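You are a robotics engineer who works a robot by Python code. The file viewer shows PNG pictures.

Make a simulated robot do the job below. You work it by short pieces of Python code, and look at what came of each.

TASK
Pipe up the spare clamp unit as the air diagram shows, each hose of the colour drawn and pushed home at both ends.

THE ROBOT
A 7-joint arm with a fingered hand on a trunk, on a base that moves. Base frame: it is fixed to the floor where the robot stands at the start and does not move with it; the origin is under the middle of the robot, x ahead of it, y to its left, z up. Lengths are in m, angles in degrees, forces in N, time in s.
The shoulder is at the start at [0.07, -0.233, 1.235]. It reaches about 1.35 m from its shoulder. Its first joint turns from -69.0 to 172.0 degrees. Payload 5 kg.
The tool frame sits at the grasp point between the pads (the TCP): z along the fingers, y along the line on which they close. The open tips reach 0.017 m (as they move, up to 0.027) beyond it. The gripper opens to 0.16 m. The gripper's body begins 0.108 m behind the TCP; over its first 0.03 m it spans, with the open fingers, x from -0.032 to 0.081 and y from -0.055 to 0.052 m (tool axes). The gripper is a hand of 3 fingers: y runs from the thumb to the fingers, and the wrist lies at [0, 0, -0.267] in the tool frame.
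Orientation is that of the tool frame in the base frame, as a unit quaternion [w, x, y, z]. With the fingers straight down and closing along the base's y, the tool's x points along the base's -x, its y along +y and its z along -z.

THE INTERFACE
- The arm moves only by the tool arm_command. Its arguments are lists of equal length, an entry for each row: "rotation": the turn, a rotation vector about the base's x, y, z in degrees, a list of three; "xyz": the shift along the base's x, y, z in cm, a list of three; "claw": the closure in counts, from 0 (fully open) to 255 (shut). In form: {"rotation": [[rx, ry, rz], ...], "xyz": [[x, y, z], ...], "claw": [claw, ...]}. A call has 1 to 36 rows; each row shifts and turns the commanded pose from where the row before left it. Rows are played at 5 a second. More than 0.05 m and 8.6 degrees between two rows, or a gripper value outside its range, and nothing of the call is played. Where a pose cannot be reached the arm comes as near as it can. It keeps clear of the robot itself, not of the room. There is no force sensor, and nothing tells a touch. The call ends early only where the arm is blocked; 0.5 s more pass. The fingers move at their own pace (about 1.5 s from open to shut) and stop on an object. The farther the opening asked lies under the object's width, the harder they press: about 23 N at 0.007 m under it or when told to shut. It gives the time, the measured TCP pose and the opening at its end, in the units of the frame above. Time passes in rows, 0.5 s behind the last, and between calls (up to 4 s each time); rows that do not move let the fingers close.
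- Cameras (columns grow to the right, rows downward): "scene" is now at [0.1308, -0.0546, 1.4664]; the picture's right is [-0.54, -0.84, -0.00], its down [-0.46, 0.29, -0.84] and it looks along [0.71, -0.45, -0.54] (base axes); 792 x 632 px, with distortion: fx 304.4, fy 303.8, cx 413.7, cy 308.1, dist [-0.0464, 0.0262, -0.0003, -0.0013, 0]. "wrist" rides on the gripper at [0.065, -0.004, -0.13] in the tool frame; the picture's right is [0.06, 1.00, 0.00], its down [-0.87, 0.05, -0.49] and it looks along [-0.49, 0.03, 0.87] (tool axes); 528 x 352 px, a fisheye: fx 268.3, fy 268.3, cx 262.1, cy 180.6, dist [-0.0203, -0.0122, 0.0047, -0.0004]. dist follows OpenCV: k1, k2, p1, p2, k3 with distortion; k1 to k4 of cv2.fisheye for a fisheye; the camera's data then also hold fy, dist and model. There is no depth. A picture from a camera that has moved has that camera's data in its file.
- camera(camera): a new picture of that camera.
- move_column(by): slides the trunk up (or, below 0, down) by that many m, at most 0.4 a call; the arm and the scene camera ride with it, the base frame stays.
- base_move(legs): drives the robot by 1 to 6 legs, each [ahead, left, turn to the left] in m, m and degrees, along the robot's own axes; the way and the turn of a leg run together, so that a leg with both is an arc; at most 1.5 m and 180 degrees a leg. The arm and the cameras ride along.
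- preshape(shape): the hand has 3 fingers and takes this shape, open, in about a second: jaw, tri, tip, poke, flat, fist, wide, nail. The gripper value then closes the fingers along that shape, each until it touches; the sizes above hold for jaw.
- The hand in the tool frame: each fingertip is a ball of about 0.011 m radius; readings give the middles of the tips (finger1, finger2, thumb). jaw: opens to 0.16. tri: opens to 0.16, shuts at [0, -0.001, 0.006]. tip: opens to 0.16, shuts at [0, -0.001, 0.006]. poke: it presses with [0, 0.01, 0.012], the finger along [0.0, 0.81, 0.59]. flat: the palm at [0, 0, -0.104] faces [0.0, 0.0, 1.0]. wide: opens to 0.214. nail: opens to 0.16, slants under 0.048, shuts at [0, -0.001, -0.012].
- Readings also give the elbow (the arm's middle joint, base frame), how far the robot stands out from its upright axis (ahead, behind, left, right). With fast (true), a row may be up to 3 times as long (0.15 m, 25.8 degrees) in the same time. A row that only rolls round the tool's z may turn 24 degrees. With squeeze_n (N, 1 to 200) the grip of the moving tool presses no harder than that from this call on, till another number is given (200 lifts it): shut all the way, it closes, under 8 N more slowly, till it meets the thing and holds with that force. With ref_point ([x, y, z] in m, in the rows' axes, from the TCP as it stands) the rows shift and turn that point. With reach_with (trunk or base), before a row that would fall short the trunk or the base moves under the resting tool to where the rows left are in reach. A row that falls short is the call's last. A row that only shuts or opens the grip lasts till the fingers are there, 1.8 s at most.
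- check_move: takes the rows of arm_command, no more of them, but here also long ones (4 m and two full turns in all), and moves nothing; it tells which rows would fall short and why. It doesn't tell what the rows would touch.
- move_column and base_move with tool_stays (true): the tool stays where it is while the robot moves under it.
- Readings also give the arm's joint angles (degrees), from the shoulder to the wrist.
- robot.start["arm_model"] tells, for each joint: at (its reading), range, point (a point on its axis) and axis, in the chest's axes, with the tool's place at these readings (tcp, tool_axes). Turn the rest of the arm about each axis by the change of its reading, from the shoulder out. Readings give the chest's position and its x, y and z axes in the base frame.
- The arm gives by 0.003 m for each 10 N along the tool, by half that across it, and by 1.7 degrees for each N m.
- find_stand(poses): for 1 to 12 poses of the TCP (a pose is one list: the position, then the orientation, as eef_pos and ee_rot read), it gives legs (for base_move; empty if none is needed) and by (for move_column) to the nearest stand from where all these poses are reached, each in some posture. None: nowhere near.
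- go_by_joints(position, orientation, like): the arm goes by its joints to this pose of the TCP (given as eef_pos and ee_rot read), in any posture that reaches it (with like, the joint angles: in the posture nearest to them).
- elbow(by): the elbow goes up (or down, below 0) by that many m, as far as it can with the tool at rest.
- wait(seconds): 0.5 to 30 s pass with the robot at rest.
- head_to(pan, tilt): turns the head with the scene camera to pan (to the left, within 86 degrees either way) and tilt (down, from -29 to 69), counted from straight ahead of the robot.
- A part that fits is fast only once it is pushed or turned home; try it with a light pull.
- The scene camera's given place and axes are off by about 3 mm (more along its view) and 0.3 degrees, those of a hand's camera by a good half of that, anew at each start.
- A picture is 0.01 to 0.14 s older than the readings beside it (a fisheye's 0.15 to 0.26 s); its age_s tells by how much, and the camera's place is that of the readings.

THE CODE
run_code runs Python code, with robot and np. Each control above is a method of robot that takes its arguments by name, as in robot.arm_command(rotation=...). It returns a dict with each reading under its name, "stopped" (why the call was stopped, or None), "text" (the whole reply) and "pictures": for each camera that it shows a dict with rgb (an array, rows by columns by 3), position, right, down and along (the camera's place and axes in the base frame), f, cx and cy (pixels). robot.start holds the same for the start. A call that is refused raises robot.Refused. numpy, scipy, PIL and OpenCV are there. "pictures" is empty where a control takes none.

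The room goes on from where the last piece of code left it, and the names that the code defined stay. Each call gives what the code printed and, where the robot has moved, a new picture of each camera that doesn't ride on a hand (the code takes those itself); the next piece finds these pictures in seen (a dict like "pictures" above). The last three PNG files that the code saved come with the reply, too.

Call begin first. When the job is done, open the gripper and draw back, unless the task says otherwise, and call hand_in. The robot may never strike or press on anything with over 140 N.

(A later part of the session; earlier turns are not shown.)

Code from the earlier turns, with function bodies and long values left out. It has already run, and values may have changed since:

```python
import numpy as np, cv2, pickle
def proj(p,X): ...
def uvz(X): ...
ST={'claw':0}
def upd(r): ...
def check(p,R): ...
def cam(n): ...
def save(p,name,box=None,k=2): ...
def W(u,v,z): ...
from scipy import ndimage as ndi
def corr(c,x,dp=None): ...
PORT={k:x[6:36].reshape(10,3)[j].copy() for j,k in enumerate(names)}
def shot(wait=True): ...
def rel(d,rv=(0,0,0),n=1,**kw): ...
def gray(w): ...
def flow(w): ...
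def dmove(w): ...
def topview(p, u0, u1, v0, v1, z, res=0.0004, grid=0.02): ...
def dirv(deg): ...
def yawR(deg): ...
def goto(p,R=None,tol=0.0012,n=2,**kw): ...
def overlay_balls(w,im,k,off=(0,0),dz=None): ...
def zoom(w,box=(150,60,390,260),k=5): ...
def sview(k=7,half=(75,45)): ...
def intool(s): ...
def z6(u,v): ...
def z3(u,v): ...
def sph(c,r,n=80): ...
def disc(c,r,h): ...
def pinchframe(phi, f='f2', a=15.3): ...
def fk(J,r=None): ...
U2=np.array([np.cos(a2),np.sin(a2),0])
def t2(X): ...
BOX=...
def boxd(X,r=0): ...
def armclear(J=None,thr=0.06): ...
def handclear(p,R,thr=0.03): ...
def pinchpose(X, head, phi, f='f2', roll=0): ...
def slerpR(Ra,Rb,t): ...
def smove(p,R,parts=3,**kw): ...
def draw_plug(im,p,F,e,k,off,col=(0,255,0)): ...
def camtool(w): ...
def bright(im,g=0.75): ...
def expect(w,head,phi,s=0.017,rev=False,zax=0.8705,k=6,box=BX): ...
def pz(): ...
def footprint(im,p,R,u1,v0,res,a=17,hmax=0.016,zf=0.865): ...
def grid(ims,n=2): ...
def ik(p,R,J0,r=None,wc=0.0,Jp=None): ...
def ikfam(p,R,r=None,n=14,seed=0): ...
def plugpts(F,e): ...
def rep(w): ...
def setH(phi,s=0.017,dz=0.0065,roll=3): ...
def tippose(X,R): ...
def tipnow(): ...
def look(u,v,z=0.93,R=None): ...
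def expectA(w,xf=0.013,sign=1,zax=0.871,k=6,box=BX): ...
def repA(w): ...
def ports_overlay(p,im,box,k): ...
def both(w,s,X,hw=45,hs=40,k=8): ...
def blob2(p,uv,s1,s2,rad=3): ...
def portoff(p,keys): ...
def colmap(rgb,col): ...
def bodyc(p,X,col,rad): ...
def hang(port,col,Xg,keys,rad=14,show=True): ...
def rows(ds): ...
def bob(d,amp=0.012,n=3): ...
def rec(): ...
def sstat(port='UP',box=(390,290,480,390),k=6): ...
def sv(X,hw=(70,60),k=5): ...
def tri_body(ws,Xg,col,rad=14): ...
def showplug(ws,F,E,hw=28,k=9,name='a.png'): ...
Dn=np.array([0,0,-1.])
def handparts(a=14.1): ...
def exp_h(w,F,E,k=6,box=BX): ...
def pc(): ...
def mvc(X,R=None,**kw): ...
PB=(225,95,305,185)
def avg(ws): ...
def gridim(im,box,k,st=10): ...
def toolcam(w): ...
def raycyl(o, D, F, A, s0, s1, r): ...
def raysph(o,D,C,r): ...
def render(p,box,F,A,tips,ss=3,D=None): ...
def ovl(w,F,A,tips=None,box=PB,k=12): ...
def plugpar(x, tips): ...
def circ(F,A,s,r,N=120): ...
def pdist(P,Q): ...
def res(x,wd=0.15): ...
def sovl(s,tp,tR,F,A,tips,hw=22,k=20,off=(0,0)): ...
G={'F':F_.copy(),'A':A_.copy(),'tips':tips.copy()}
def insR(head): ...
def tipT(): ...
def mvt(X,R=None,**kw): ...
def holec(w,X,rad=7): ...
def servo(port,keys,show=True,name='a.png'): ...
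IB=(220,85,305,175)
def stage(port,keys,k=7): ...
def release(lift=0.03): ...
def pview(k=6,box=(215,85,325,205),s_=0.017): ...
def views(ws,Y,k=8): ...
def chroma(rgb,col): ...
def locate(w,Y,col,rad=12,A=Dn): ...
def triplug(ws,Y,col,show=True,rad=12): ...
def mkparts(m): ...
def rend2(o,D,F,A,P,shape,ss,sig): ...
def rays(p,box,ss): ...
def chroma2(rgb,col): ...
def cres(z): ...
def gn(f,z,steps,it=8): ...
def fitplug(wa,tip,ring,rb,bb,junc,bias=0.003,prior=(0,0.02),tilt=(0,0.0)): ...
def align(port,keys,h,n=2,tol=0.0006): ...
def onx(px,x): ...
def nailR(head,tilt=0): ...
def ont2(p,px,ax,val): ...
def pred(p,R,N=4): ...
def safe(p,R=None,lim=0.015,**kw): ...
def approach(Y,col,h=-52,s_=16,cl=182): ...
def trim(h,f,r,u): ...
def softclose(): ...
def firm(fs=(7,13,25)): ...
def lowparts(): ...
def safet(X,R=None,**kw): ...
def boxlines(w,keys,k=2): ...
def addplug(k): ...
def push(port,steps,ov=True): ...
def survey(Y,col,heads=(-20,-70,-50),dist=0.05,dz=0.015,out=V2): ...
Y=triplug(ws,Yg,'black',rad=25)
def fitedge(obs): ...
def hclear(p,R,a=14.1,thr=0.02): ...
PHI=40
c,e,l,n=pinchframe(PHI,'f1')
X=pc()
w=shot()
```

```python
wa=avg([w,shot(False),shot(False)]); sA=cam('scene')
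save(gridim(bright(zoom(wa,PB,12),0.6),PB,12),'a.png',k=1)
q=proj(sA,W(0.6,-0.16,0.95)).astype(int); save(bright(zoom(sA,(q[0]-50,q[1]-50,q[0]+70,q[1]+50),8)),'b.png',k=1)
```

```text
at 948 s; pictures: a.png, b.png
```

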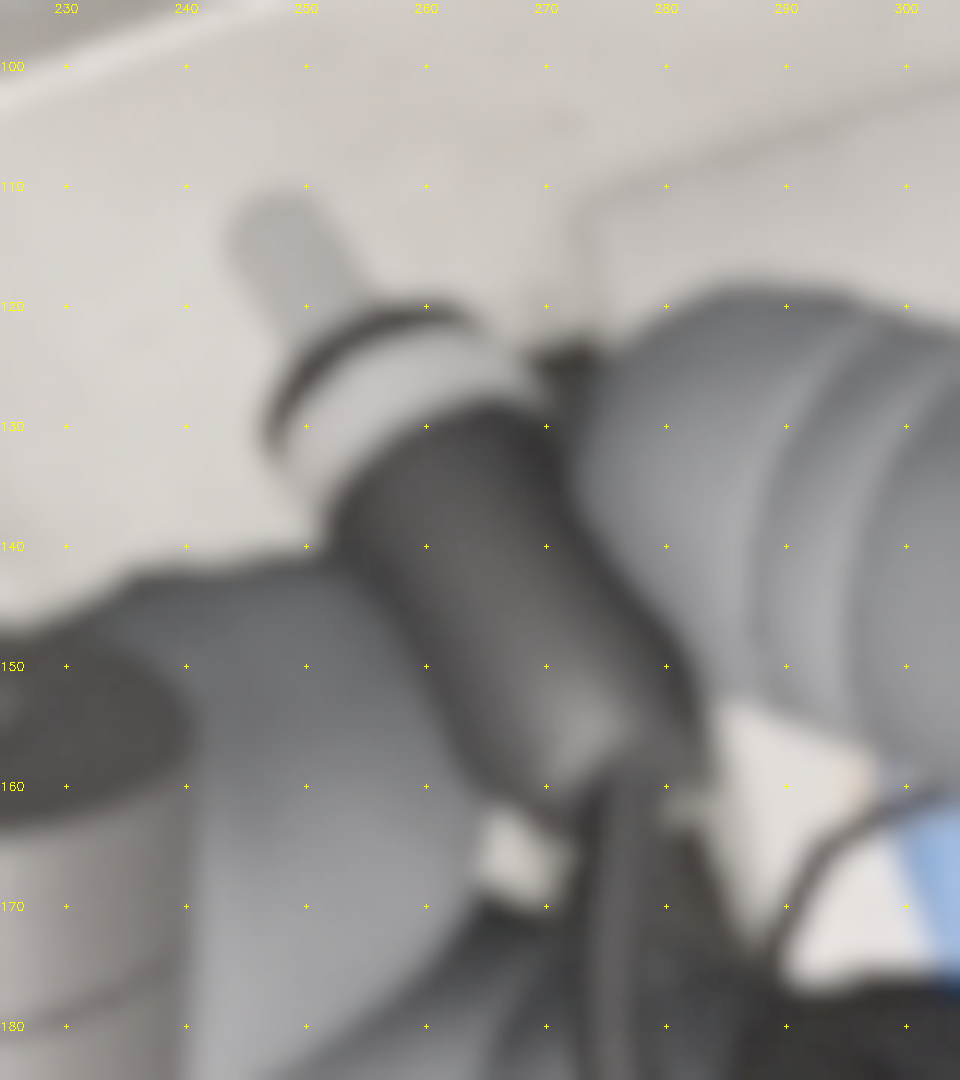

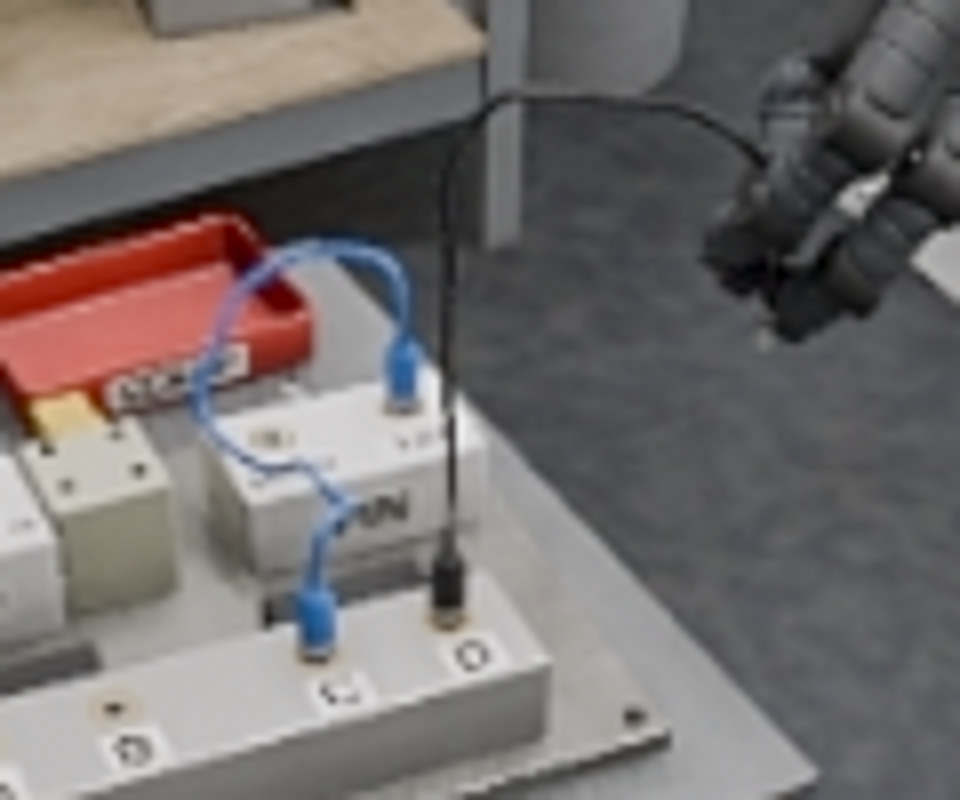

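```python
fitplug(wa,[(243.5,115),(244.7,111.7),(248,110.2)],[(246.2,130),(248.3,125.3),(252,121.7),(256.5,119.6),(261,119.2)],[(248.5,131),(251,126.5),(255,123.2),(260,121.4)],[(251.7,137),(254.5,133.3),(258.5,130),(263,128.2),(267.5,128)],(276.5,158.5),bias=0.0,prior=(0,0.2))
lowparts()
a=ovl(wa,G['F'],G['A'],wa['tips'],k=8); b=sovl(sA,wa['tp'],wa['tR'],G['F'],G['A'],wa['tips'],hw=18,k=20)
save(np.hstack([a,b]),'a.png',k=1)
del BOX['blocks']
BOX['pin']=(uvz,[0.558,-0.237,0.86],[0.651,-0.183,0.910]); BOX['clamp']=(uvz,[0.665,-0.243,0.86],[0.826,-0.183,0.917]); BOX['air']=(uvz,[0.835,-0.24,0.86],[0.878,-0.186,0.917])
for h in (-20,-35,-50,-65,-80,-95,-110,-130,-150):
    R_=insR(h); p_=PORT['DOWN']-[0,0,0.013]-R_@tipT(); print(h,hclear(p_,R_),check(p_,R_)[:22])
```

```text
de,dl,s,tilt_l,tilt_e [  1.43   1.63  16.93  -0.83 -11.56] rms 0.35 F [ 0.0152 -0.0057  0.0186] A [ 0.4434 -0.4843  0.7542]
{'f1': np.float64(6.7), 'f2': np.float64(18.1), 'th': np.float64(4.6), 'f1n-1': np.float64(9.7), 'f2n-1': np.float64(21.2), 'thn-1': np.float64(5.6), 'f1n1': np.float64(4.9), 'f2n1': np.float64(16.3), 'thn1': np.float64(0.8)}
-20 {'pin': (0.0, 'tnail'), 'clamp': (17.2, 'f2nail'), 'plUP': (9.0, 'tdj')} every row is in reach

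-35 {'pin': (0.0, 'tnail'), 'clamp': (19.3, 'f2nail'), 'plUP': (0.0, 'tdj')} every row is in reach

-50 {'pin': (0.0, 'tnail'), 'clamp': (16.9, 'f1tip'), 'plUP': (0.0, 'tdj')} every row is in reach

-65 {'pin': (0.0, 'tnail'), 'clamp': (15.1, 'f1tip'), 'plUP': (0.0, 'tdj')} every row is in reach

-80 {'pin': (0.0, 'tnail'), 'clamp': (13.9, 'f1tip'), 'plUP': (0.0, 'tdj')} every row is in reach

-95 {'pin': (0.0, 'tnail'), 'clamp': (13.5, 'f1tip'), 'plUP': (6.3, 'tdj')} every row is in reach

-110 {'pin': (0.0, 'tnail'), 'clamp': (13.8, 'f1tip'), 'plUP': (16.1, 'tdj')} every row is in reach

-130 {'pin': (0.0, 'tnail'), 'clamp': (15.4, 'f1tip')} every row is in reach

-150 {'pin': (0.0, 'tnail'), 'clamp': (18.2, 'f1tip'), 'plUP': (17.0, 'f2nail')} every row is in reach
at 948 s; pictures: scene, a.png
```

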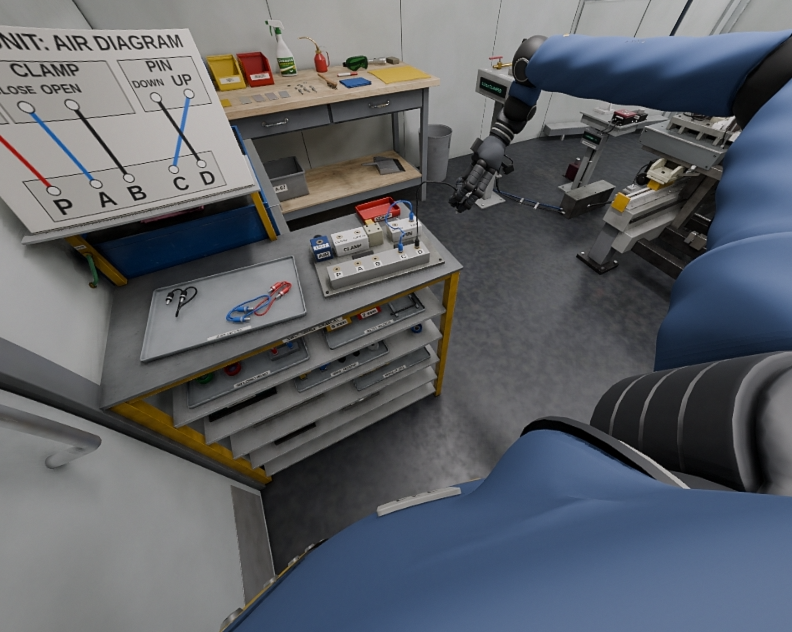

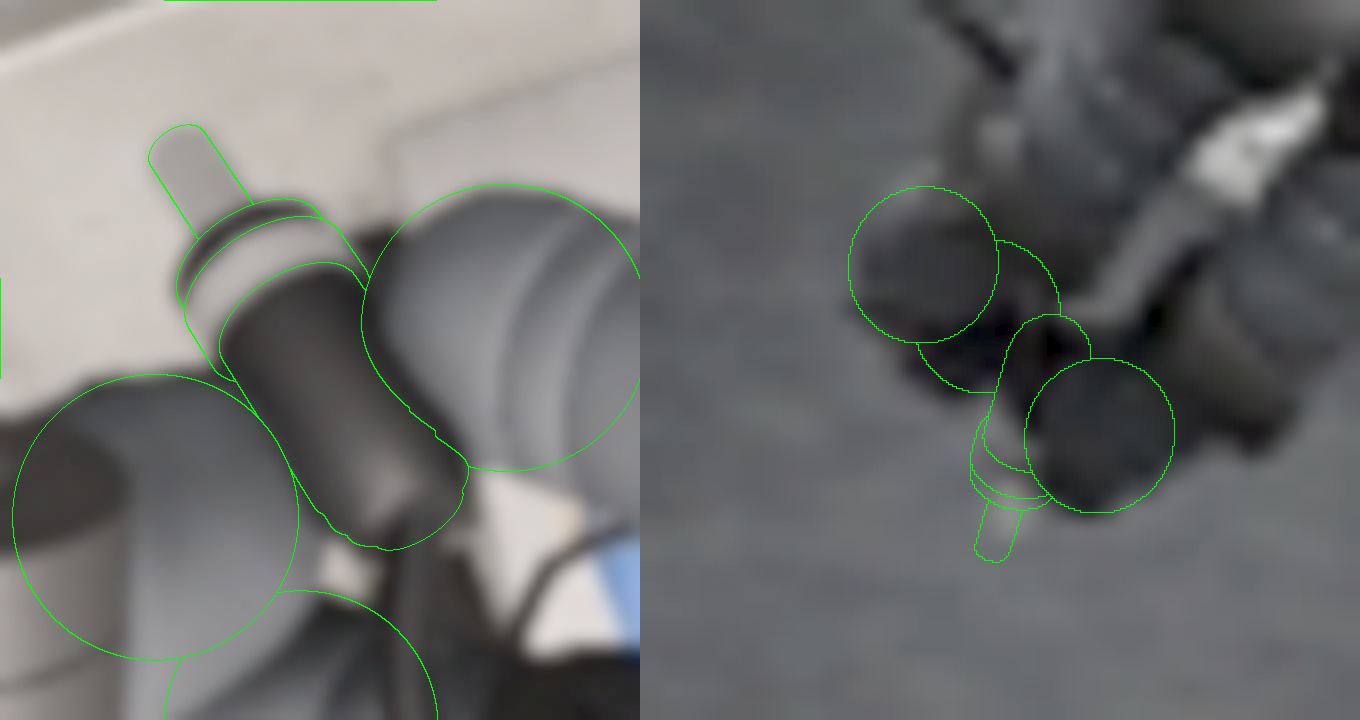

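```python
safet(W(0.52,-0.11,1.03),insR(-30),step=0.015,astep=5)
safet(W(0.58,-0.12,1.05),insR(-75),step=0.015,astep=5)
RI=insR(-115)
safet(W(0.635,-0.15,1.03),RI,step=0.015,astep=5)
w=shot(); s=cam('scene'); save(w,'a.png',k=2); w1=w
q=proj(s,W(0.62,-0.16,0.96)).astype(int); save(bright(zoom(s,(q[0]-60,q[1]-60,q[0]+60,q[1]+50),8)),'b.png',k=1)
```

```text
at [ 0.4413 -0.2961  1.0674] err mm [3.2 2.  0.9] deg 0.3 w 0.0015 J [110.4, 73.9, -101.1, 102.7, -64.4, 34.3, 13.0]
at [ 0.4864 -0.3246  1.0855] err mm [-1.8 -0.5 -1. ] deg 0.3 w 0.0016 J [111.9, 75.3, -97.7, 123.7, -59.9, -2.6, 68.4]
at [ 0.5326 -0.3666  1.0672] err mm [2.4 0.8 0.7] deg 0.3 w 0.0014 J [120.3, 52.4, -110.7, 127.8, -77.6, -24.6, 130.6]
at 957 s; pictures: scene, a.png, b.png
```

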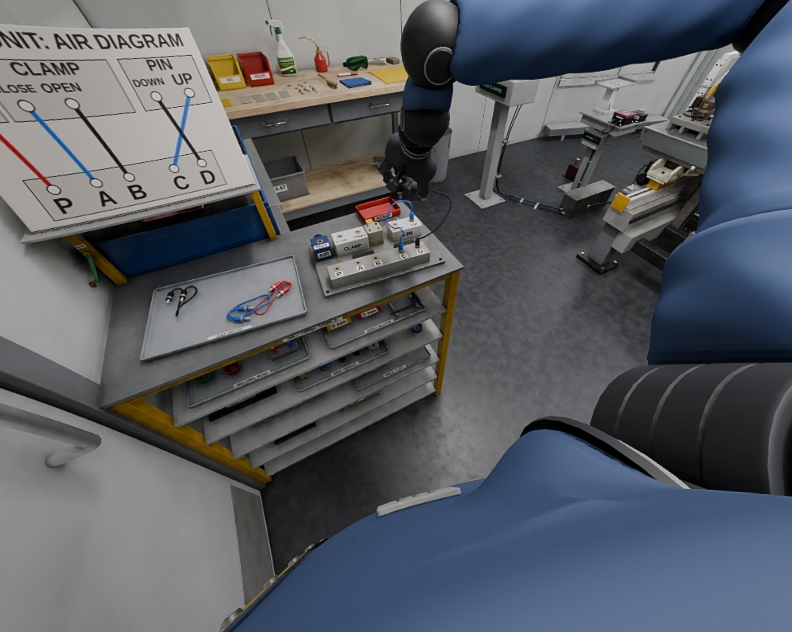

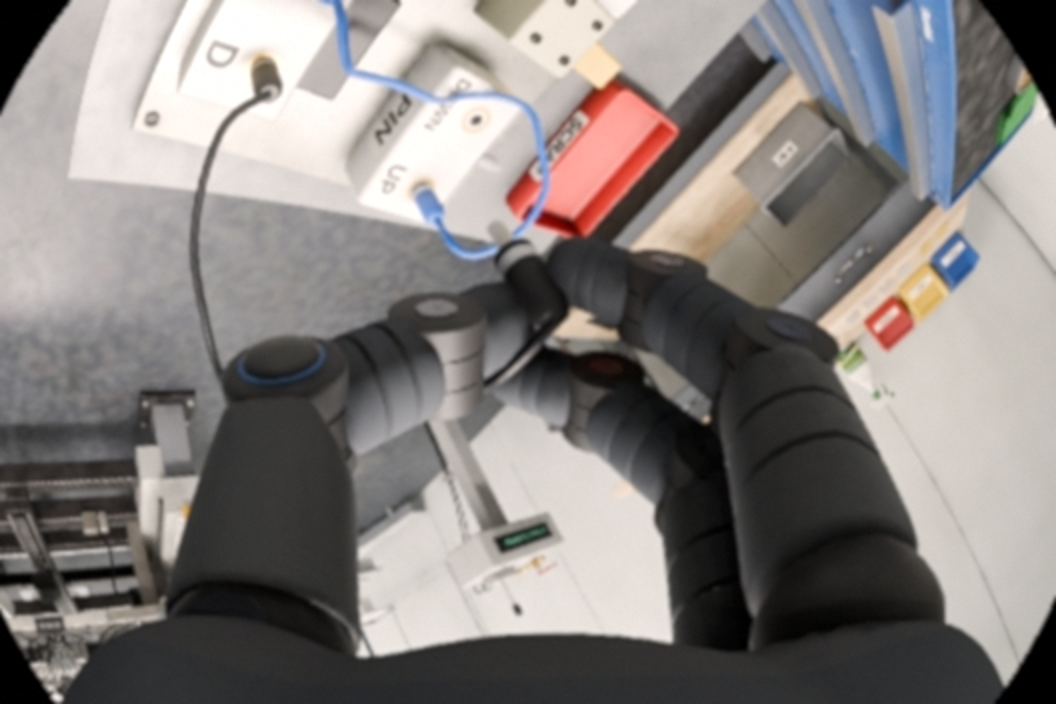

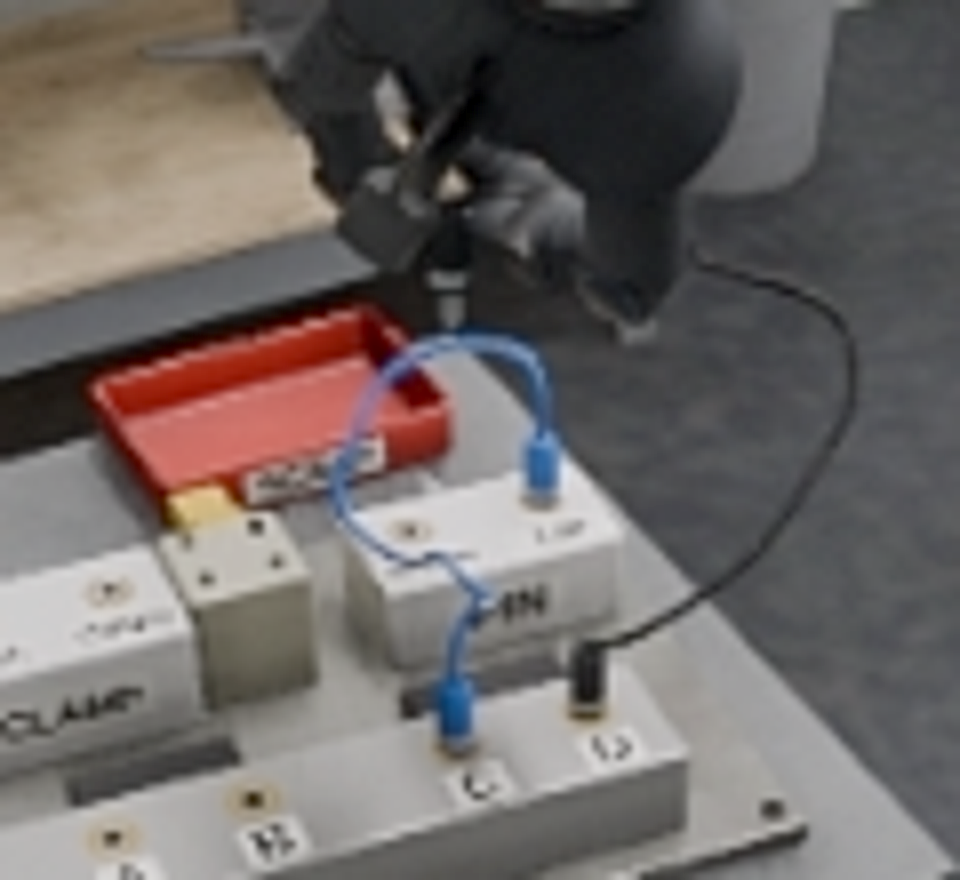

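```python
safet(W(0.622,-0.165,0.96),RI,step=0.012)
safet(W(0.622,-0.175,0.93),RI,step=0.01)
w=shot(); a=w['rgb']
mvt(PORT['DOWN']+[0,0,0.016],RI,step=0.008)
w,T,o=servo('DOWN',['DOWN'],show=False); save(np.vstack([a,w['rgb']]),'a.png',k=1.6)
```

```text
at [ 0.5102 -0.3758  0.9966] err mm [-2.4  0.8  0.1] deg 0.3 w 0.0014 J [117.1, 53.3, -117.8, 125.9, -68.7, -31.1, 126.2]
at [ 0.5106 -0.3855  0.9656] err mm [ 1.7  0.4 -0.9] deg 0.5 w 0.0014 J [114.0, 52.4, -118.1, 124.3, -67.0, -33.4, 125.8]
at [ 0.5042 -0.4255  0.9633] err mm [0.2 0.4 0.6] deg 0.3 w 0.0014 J [112.7, 50.1, -117.6, 119.3, -64.3, -32.5, 122.2]
port offs mm {'DOWN': array([2.1, 1.3])} tip-port [ 2.1 -0.1 15.7] axis [ 0.003 -0.003 -1.   ]
at 963 s; pictures: scene, a.png
```

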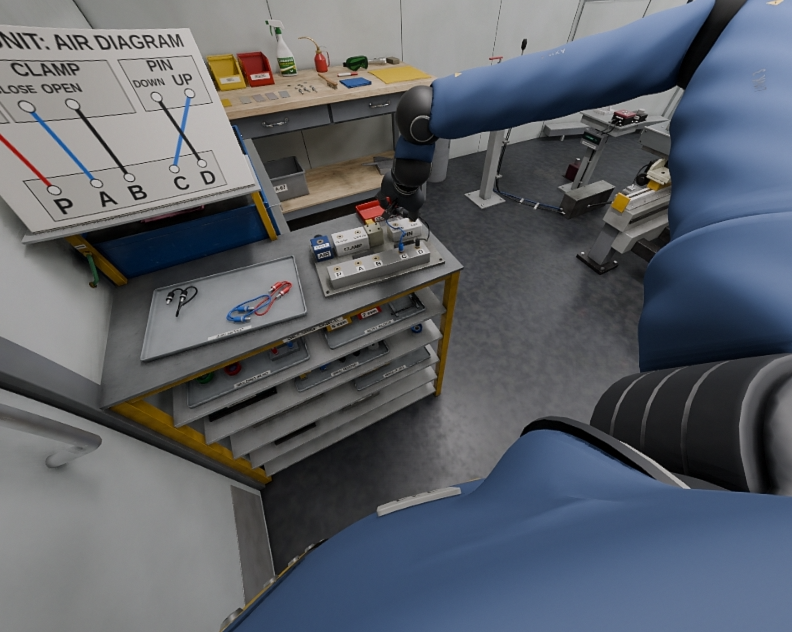

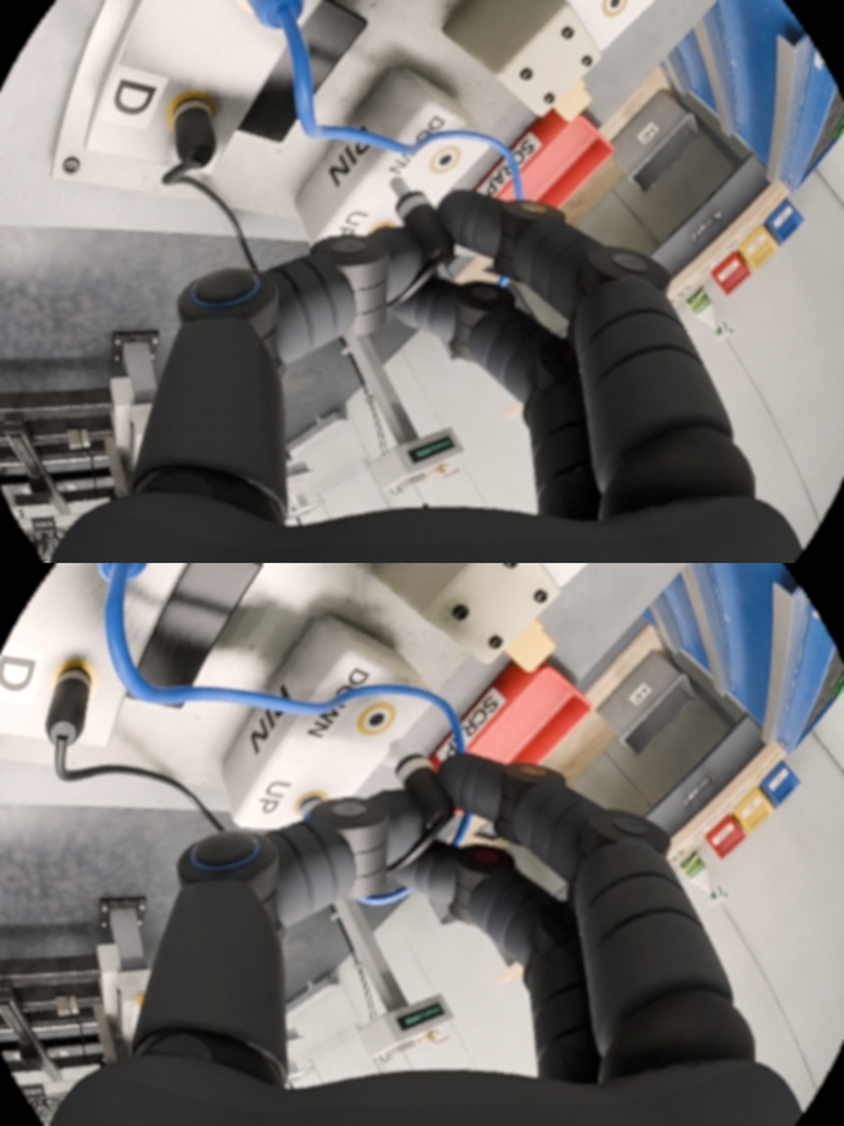

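```python
def mouth(port,keys=None,h=0.007,steps=(-4,-3.5)):
    w=align(port,[port] if keys is None else keys,h,n=3)
    ims=[np.vstack([bright(zoom(w,IB,7)),ovl(w,G['F'],G['A'],G['tips'],box=IB,k=7)])]
    for dz in steps:
        rel([0,0,dz/1000],n=2); a,b,w=stage(port,[]); ims.append(np.vstack([a,b]))
    save(np.hstack(ims),'a.png',k=1)
mouth('DOWN')
```

```text
port offs mm {'DOWN': array([2. , 1.2])} tip-port [ 2.  -0.1 15.7] axis [ 0.003 -0.003 -1.   ]
port offs mm {'DOWN': array([ 1. , -0.2])} tip-port [ 1.7 -1.   7.3] axis [ 0.003 -0.004 -1.   ]
port offs mm {'DOWN': array([ 1.7, -0.2])} tip-port [1.9 0.8 8.1] axis [ 0.003 -0.004 -1.   ]
port offs mm {'DOWN': array([ 0.8, -0.4])} tip-port [ 0.9 -1.3  6.1] axis [ 0.003 -0.004 -1.   ]
left [-0.2  0.8  0.9]
port offs mm {} tip-port [ 0.2 -1.9  1.5] axis [ 0.004 -0.004 -1.   ]
port offs mm {} tip-port [ 1.6 -1.4 -1.8] axis [ 0.004 -0.005 -1.   ]
at 970 s; pictures: scene, a.png
```

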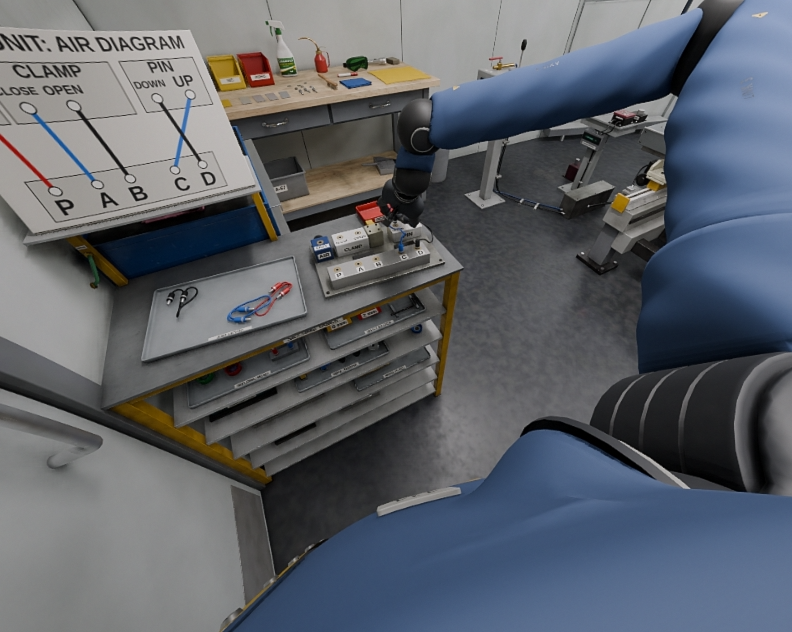

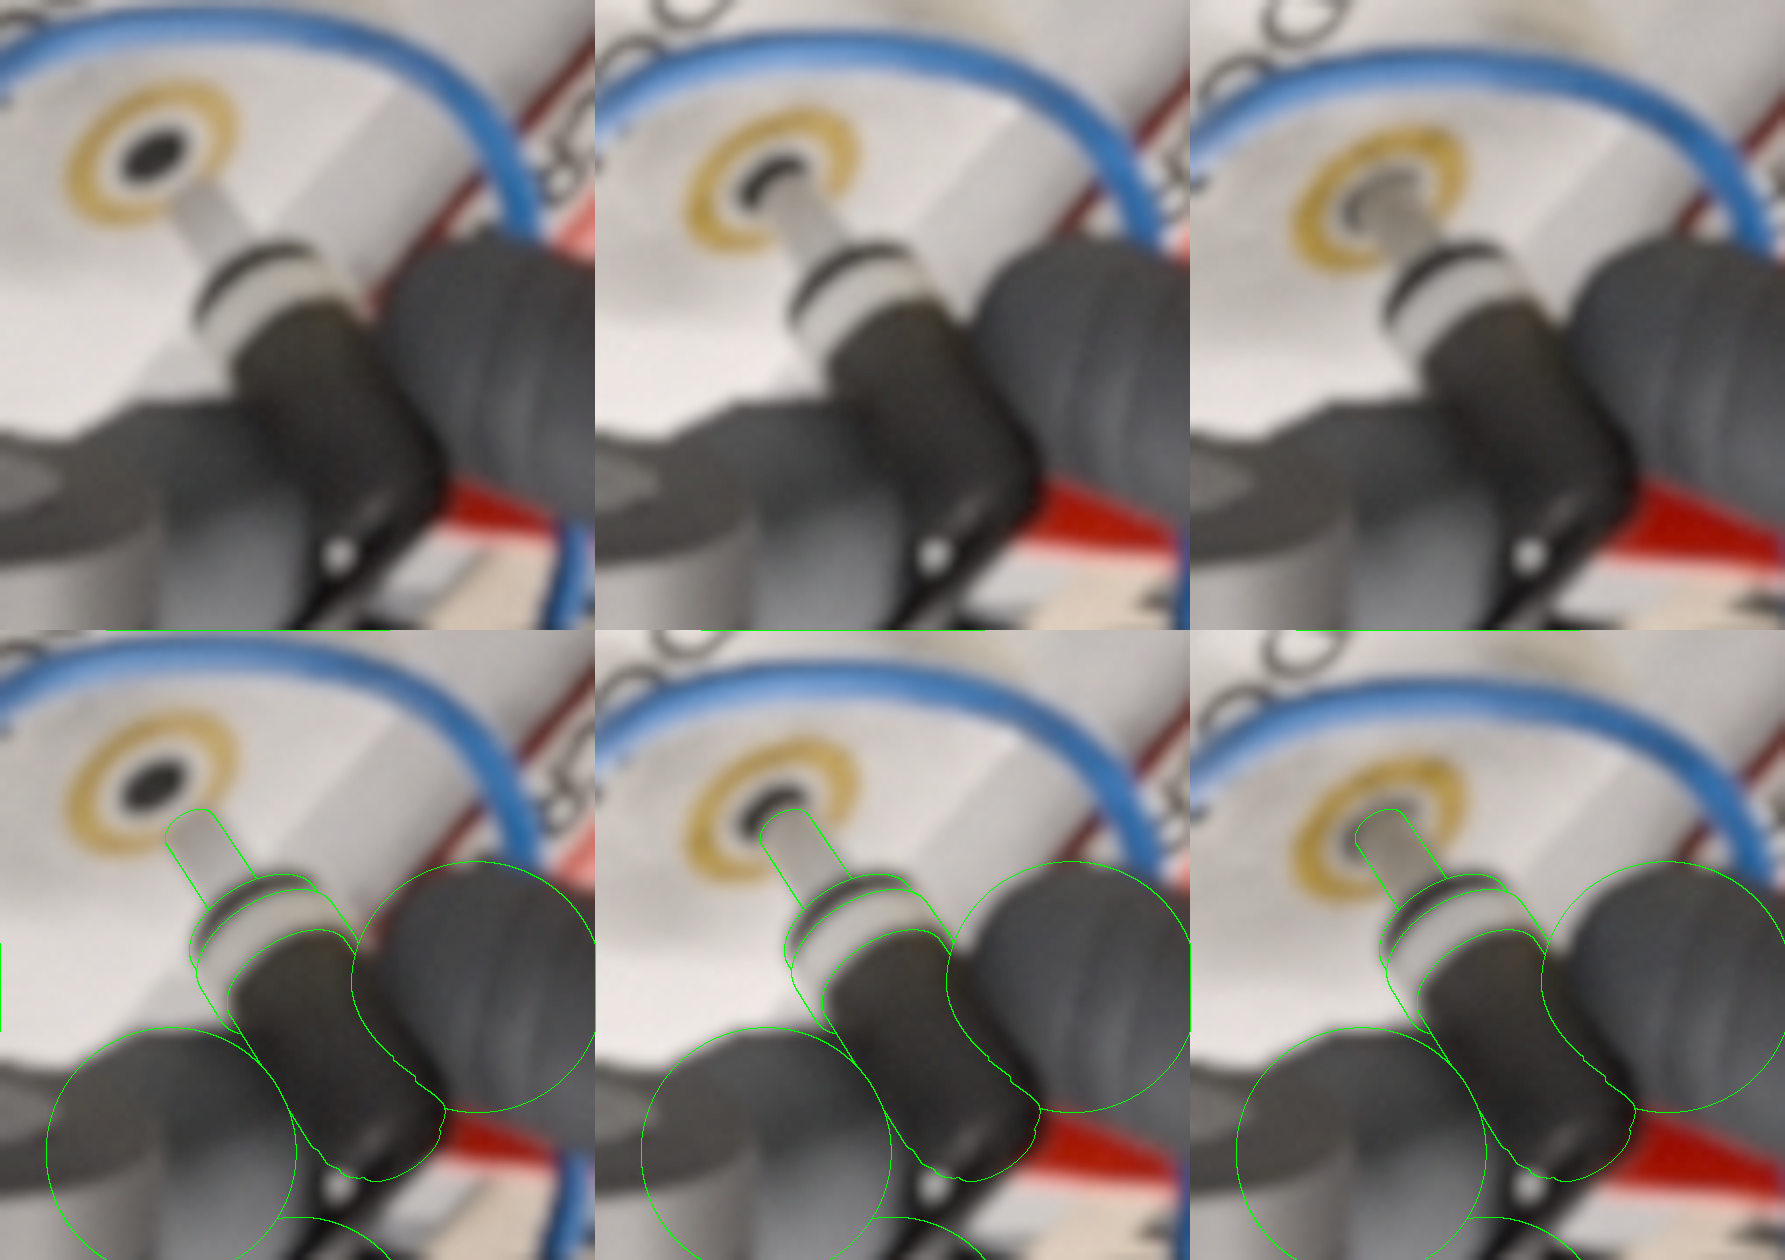

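```python
push('DOWN',(-2.5,-2.5))
```

```text
port offs mm {} tip-port [ 1.5 -0.5 -3. ] axis [ 0.004 -0.005 -1.   ]
port offs mm {} tip-port [ 0.4 -1.3 -5.7] axis [ 0.003 -0.004 -1.   ]
[[0.0151, 0.0138, 0.0077], [-0.0149, -0.0009, 0.0017], [-0.0001, -0.0104, 0.0027]]
at 973 s; pictures: scene, a.png
```

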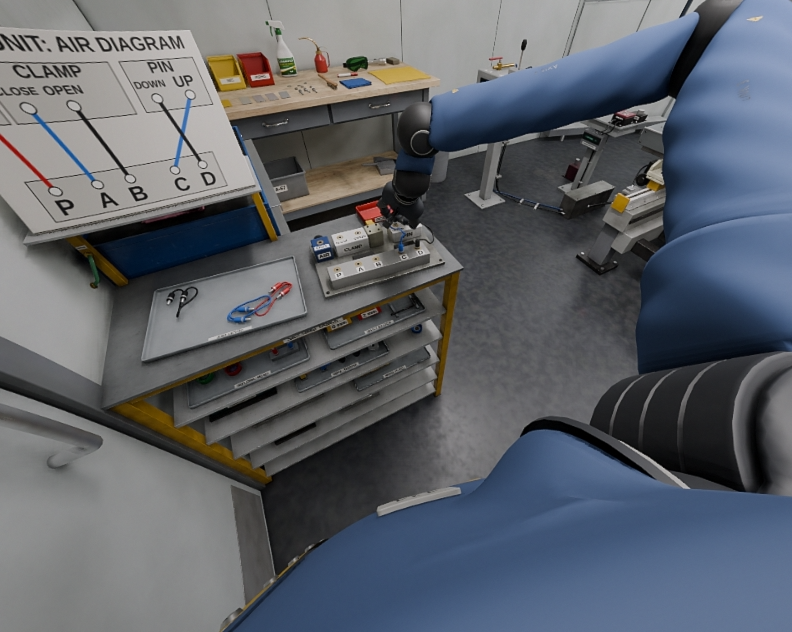

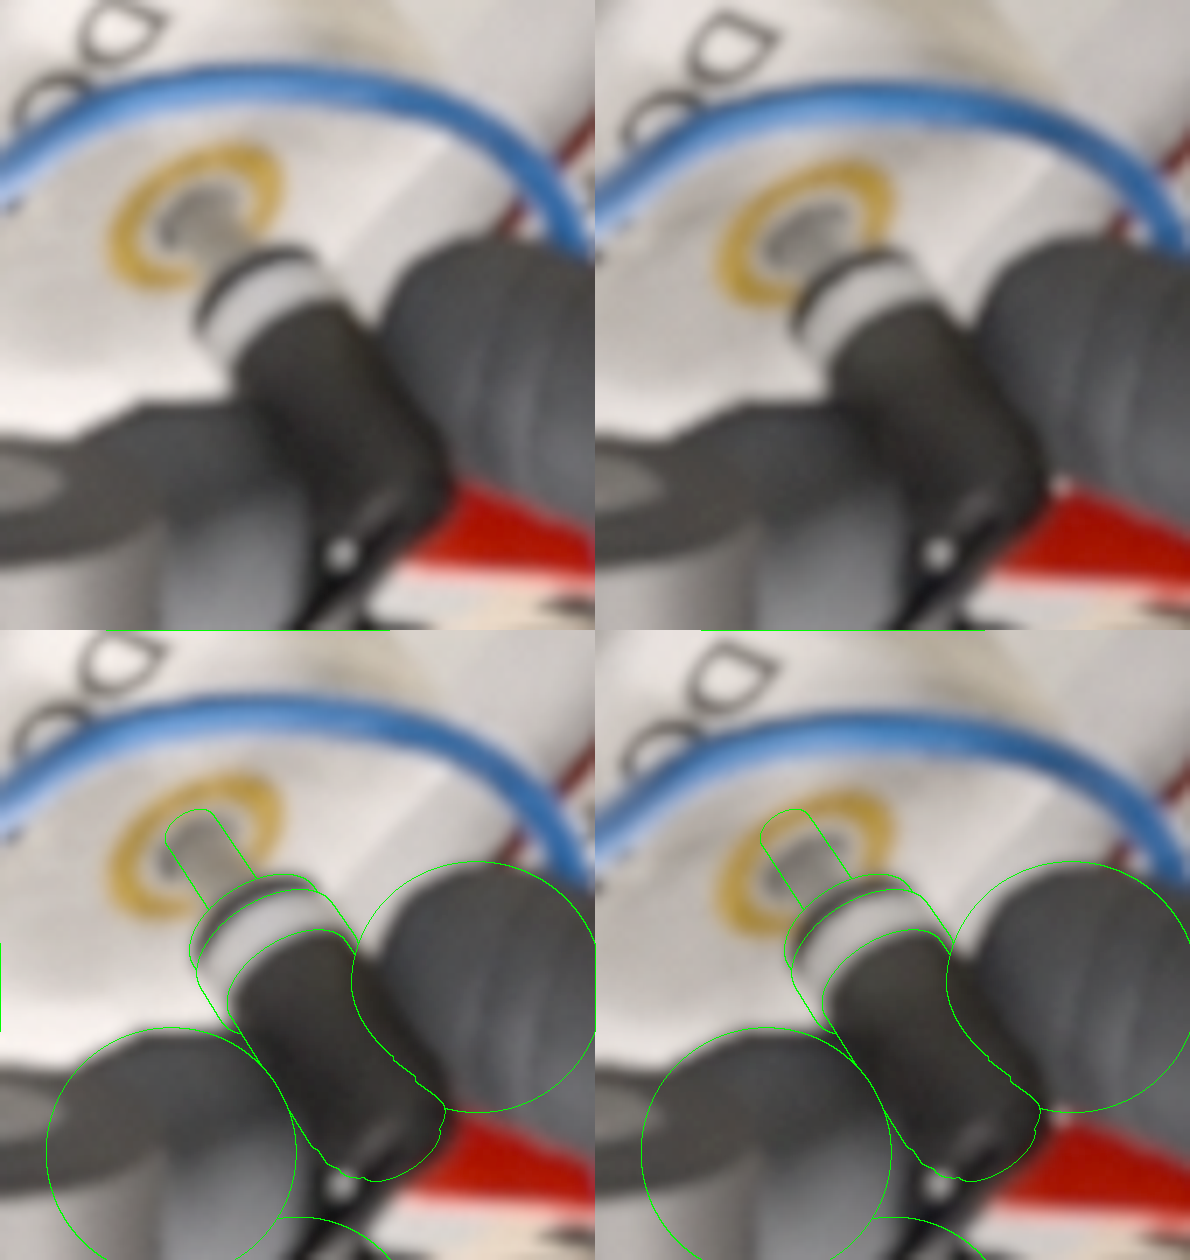

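```python
push('DOWN',(-5,-5,-4))
```

```text
port offs mm {} tip-port [-0.2 -1.9 -9. ] axis [ 0.006 -0.007 -1.   ]
port offs mm {} tip-port [ -0.5  -2.1 -11. ] axis [ 0.007 -0.008 -1.   ]
port offs mm {} tip-port [ -0.   -1.2 -12.9] axis [ 0.008 -0.009 -1.   ]
[[0.0155, 0.0161, 0.0077], [-0.0156, 0.0003, 0.0011], [0.0, -0.0065, 0.0011]]
at 977 s; pictures: scene, a.png
```

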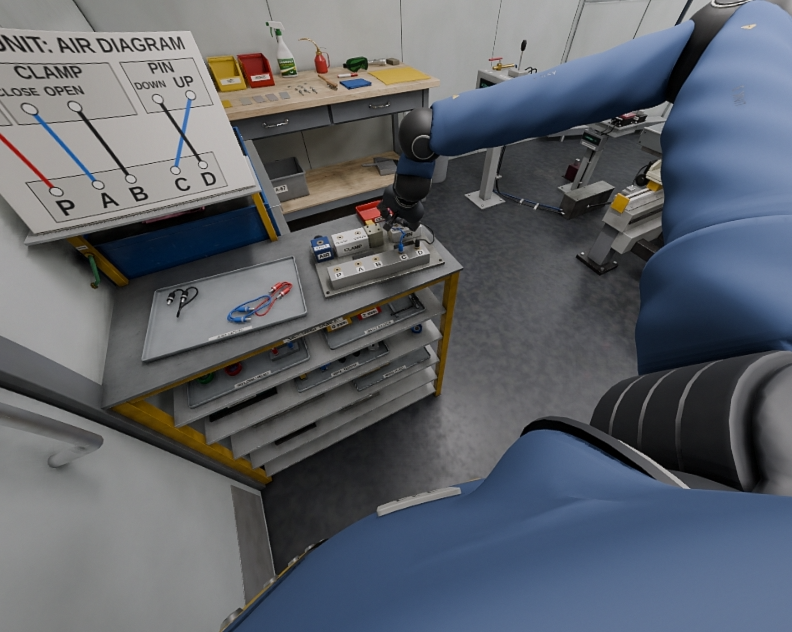

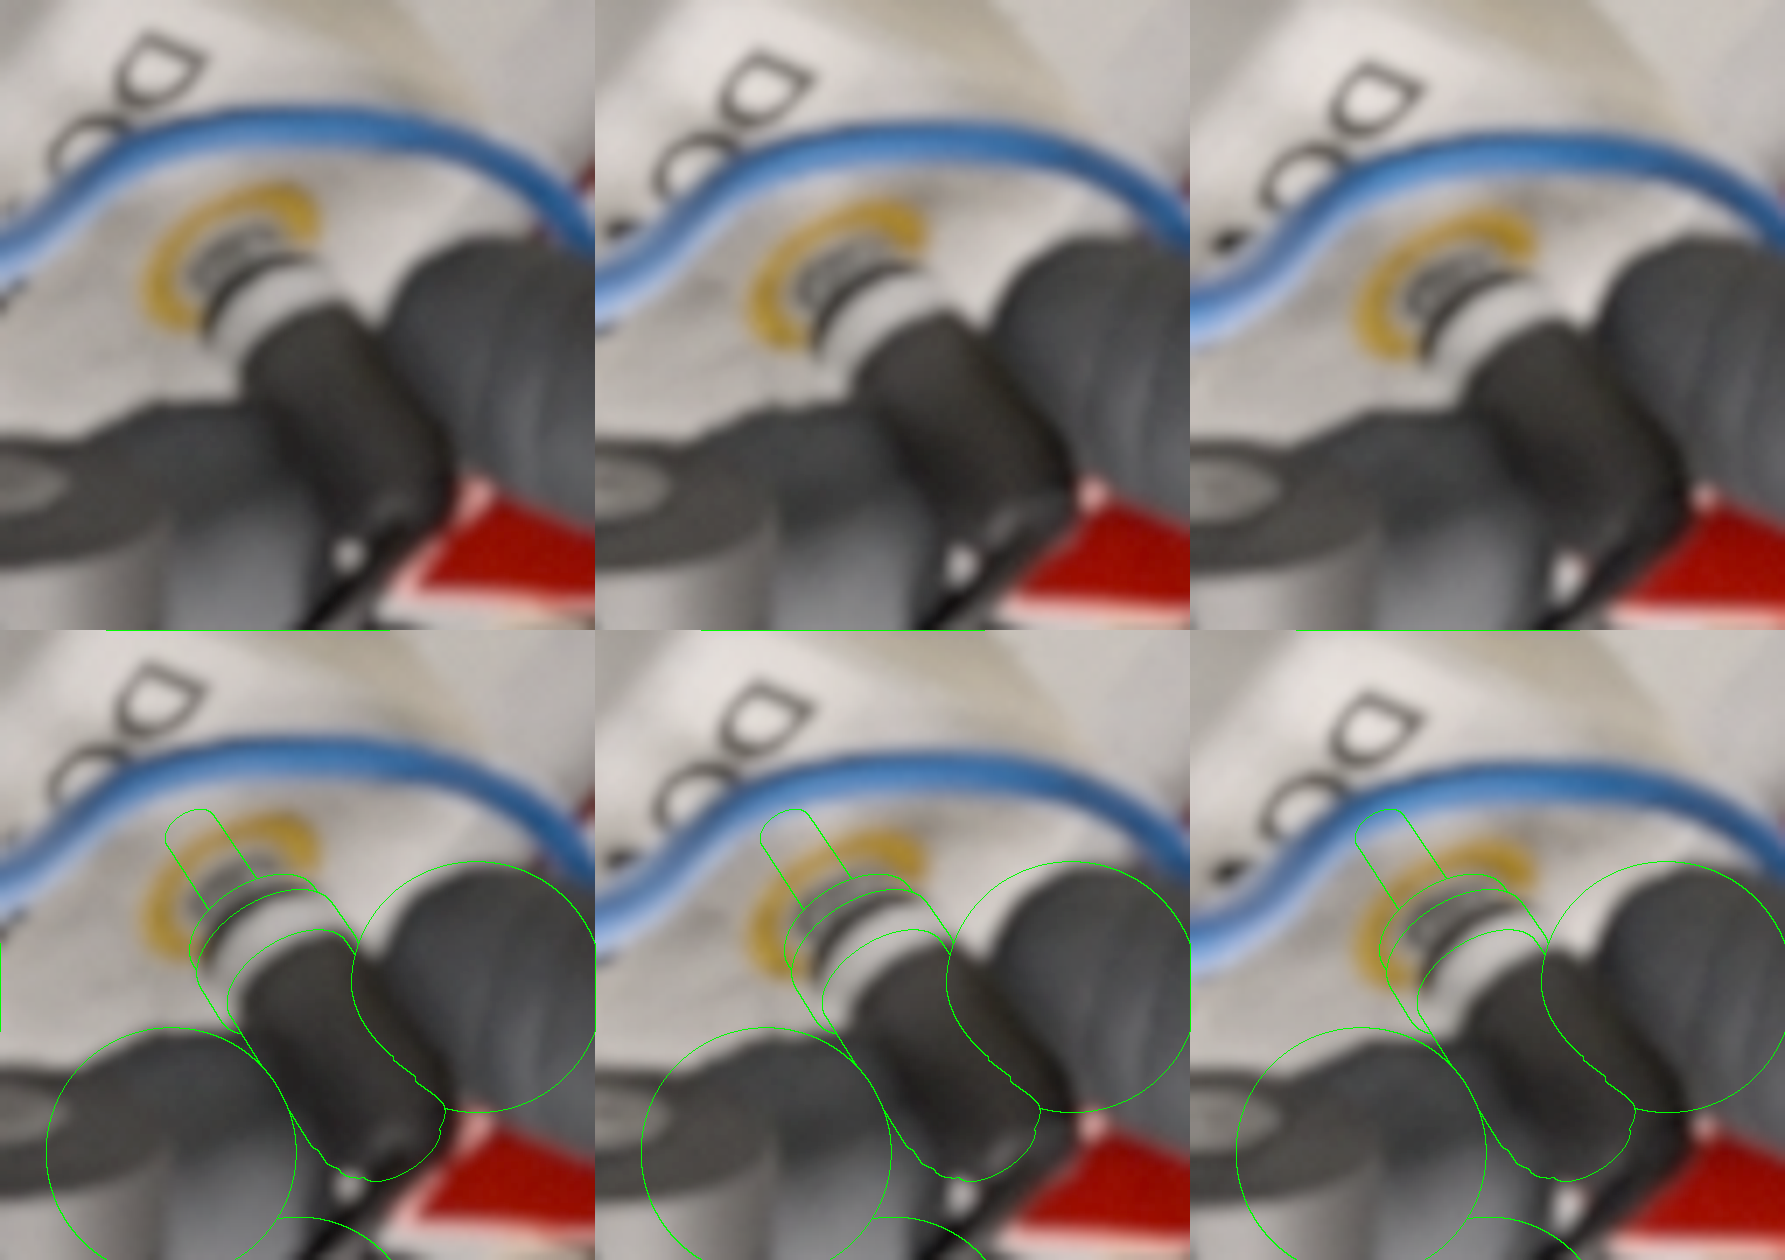

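```python
rel([0,0,0.009],n=3)
def portaxis(w,port,depths=(13,),k=10,box=IB,off=np.zeros(3)):
    im=bright(zoom(w,box,k),0.6); P=PORT[port]+off
    for r_ in (8.0,):
        q=(proj(w,circ(P,Dn,0,r_))-box[:2]+.5)*k-.5; cv2.polylines(im,[np.round(q).astype(np.int32)],True,(255,0,0),1)
    for d in depths: draw_plug(im,w,P+[0,0,(13-d)/1000],Dn,k,box[:2])
    return im
def ringoff(w,port):
    # fit the brass ring's visible pixels
    f=w['rgb'].astype(float); yel=np.clip((f[...,0]-f[...,2])/(f[...,0]+20)-0.08,0,None)*(f[...,1]>f[...,2]+8)
    best=None
    for du in np.arange(-4,4.1,0.25):
        for dv in np.arange(-4,4.1,0.25):
            o=W(du/1e3,dv/1e3,0); q=proj(w,circ(PORT[port]+o,Dn,0,6.8,48)); sc=ndi.map_coordinates(yel,[q[:,1],q[:,0]],order=1).sum()
            if best is None or sc>best[0]: best=(sc,o)
    return best[1]
w=shot(); o=ringoff(w,'DOWN'); tp,tR=camtool(w); print(uvz(o)*1000,(uvz(tp+tR@tipT()-PORT['DOWN'])*1000).round(1),ST['r']['fingertips'])
save(np.hstack([bright(zoom(w,IB,10),0.6),portaxis(w,'DOWN',(8,),off=o)]),'a.png',k=1)
```

```text
[ 1.5  -0.25  0.  ] [  0.2  -1.7 -11.3] [[0.0155, 0.0161, 0.0077], [-0.0154, -0.0009, 0.0012], [-0.0006, -0.0085, 0.0021]]
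at 979 s; pictures: scene, a.png
```

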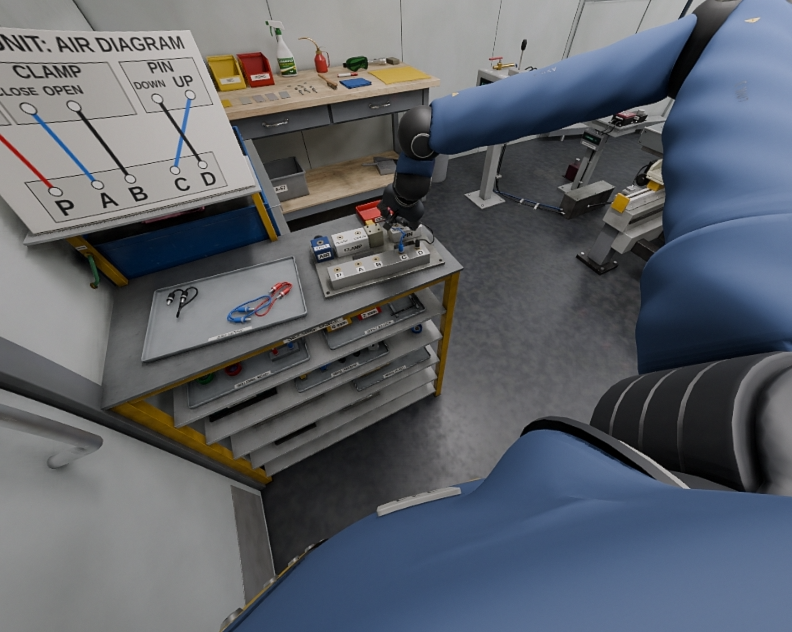

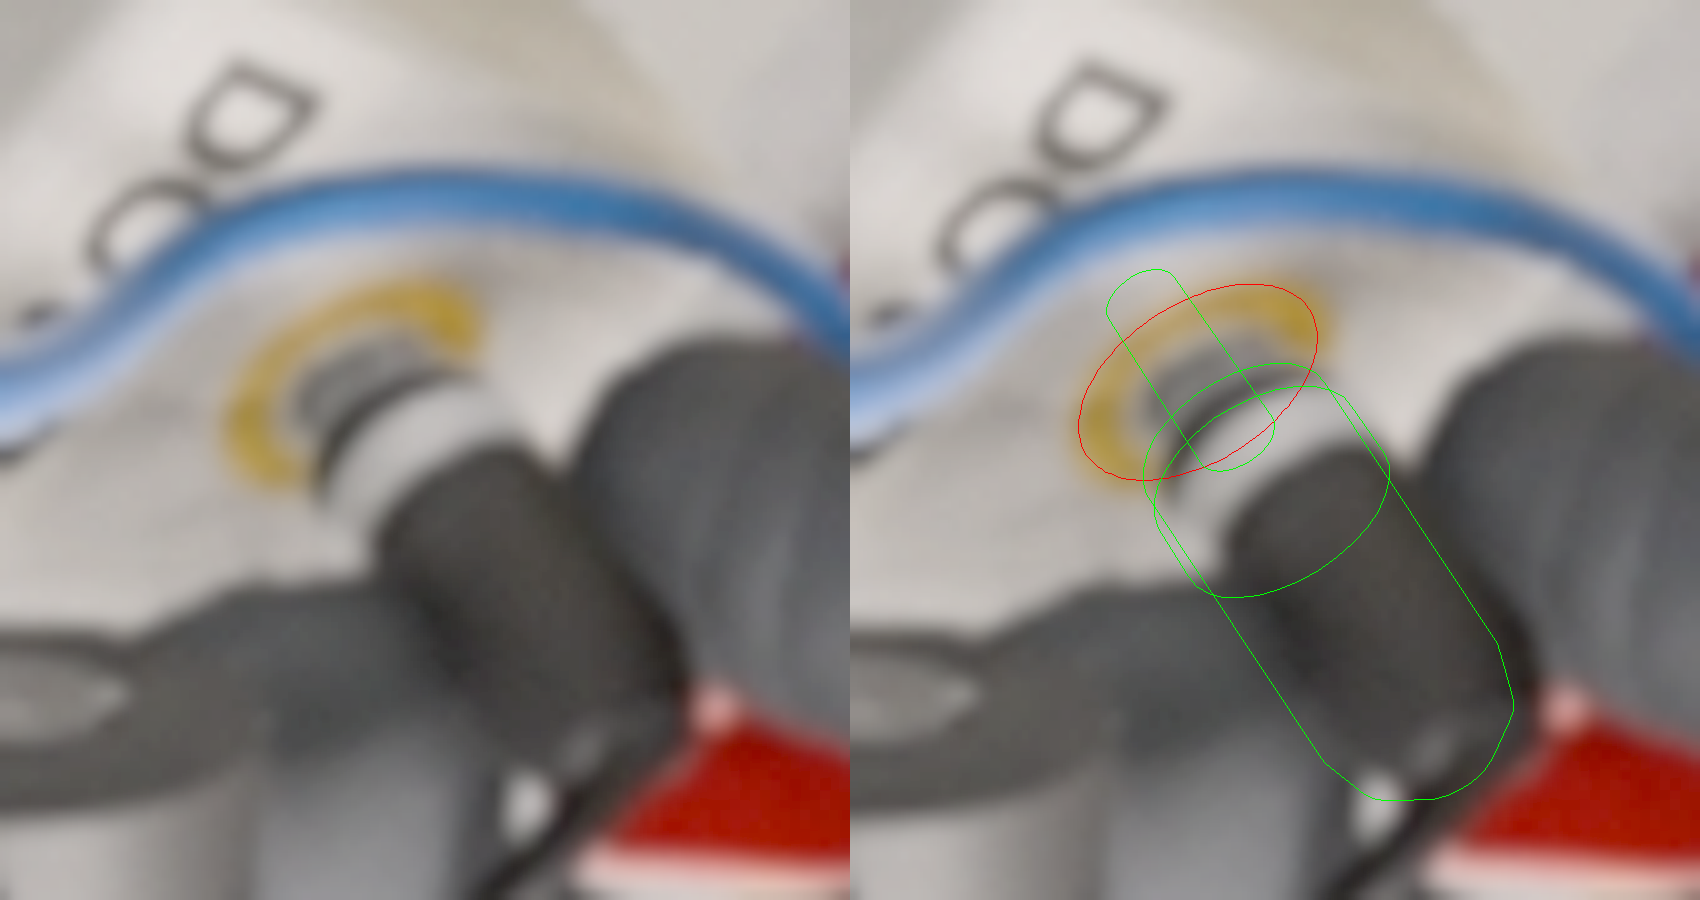

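```python
upd(robot.arm_command(rotation=[[0,0,0]]*2,xyz=[[0,0,0.05],[0,0,0.1]],claw=[238,232])); ST['claw']=232
def recentre(port,depth,n=2):
    for i in range(n+1):
        w=shot(); o=ringoff(w,port); tp,tR=camtool(w); d=PORT[port]+o-[0,0,depth/1000]-(tp+tR@tipT()); print('ring',(uvz(o)*1000).round(1),'need',(uvz(d)*1000).round(1))
        if i==n or np.linalg.norm(d)<0.0008: break
        rel(d,n=2)
    return w,o
w,o=recentre('DOWN',7.0)
save(np.hstack([ovl(w,G['F'],G['A'],w['tips'],box=IB,k=10),portaxis(w,'DOWN',(7,),off=o)]),'a.png',k=1)
```

```text
ring [ 1.  -0.2  0. ] need [0.4 2.4 2.2]
ring [ 1. -0.  0.] need [ 0.4 -2.2 -0.2]
ring [ 1.  -0.5  0. ] need [-0.4  0.3  1.4]
at 983 s; pictures: scene, a.png
```

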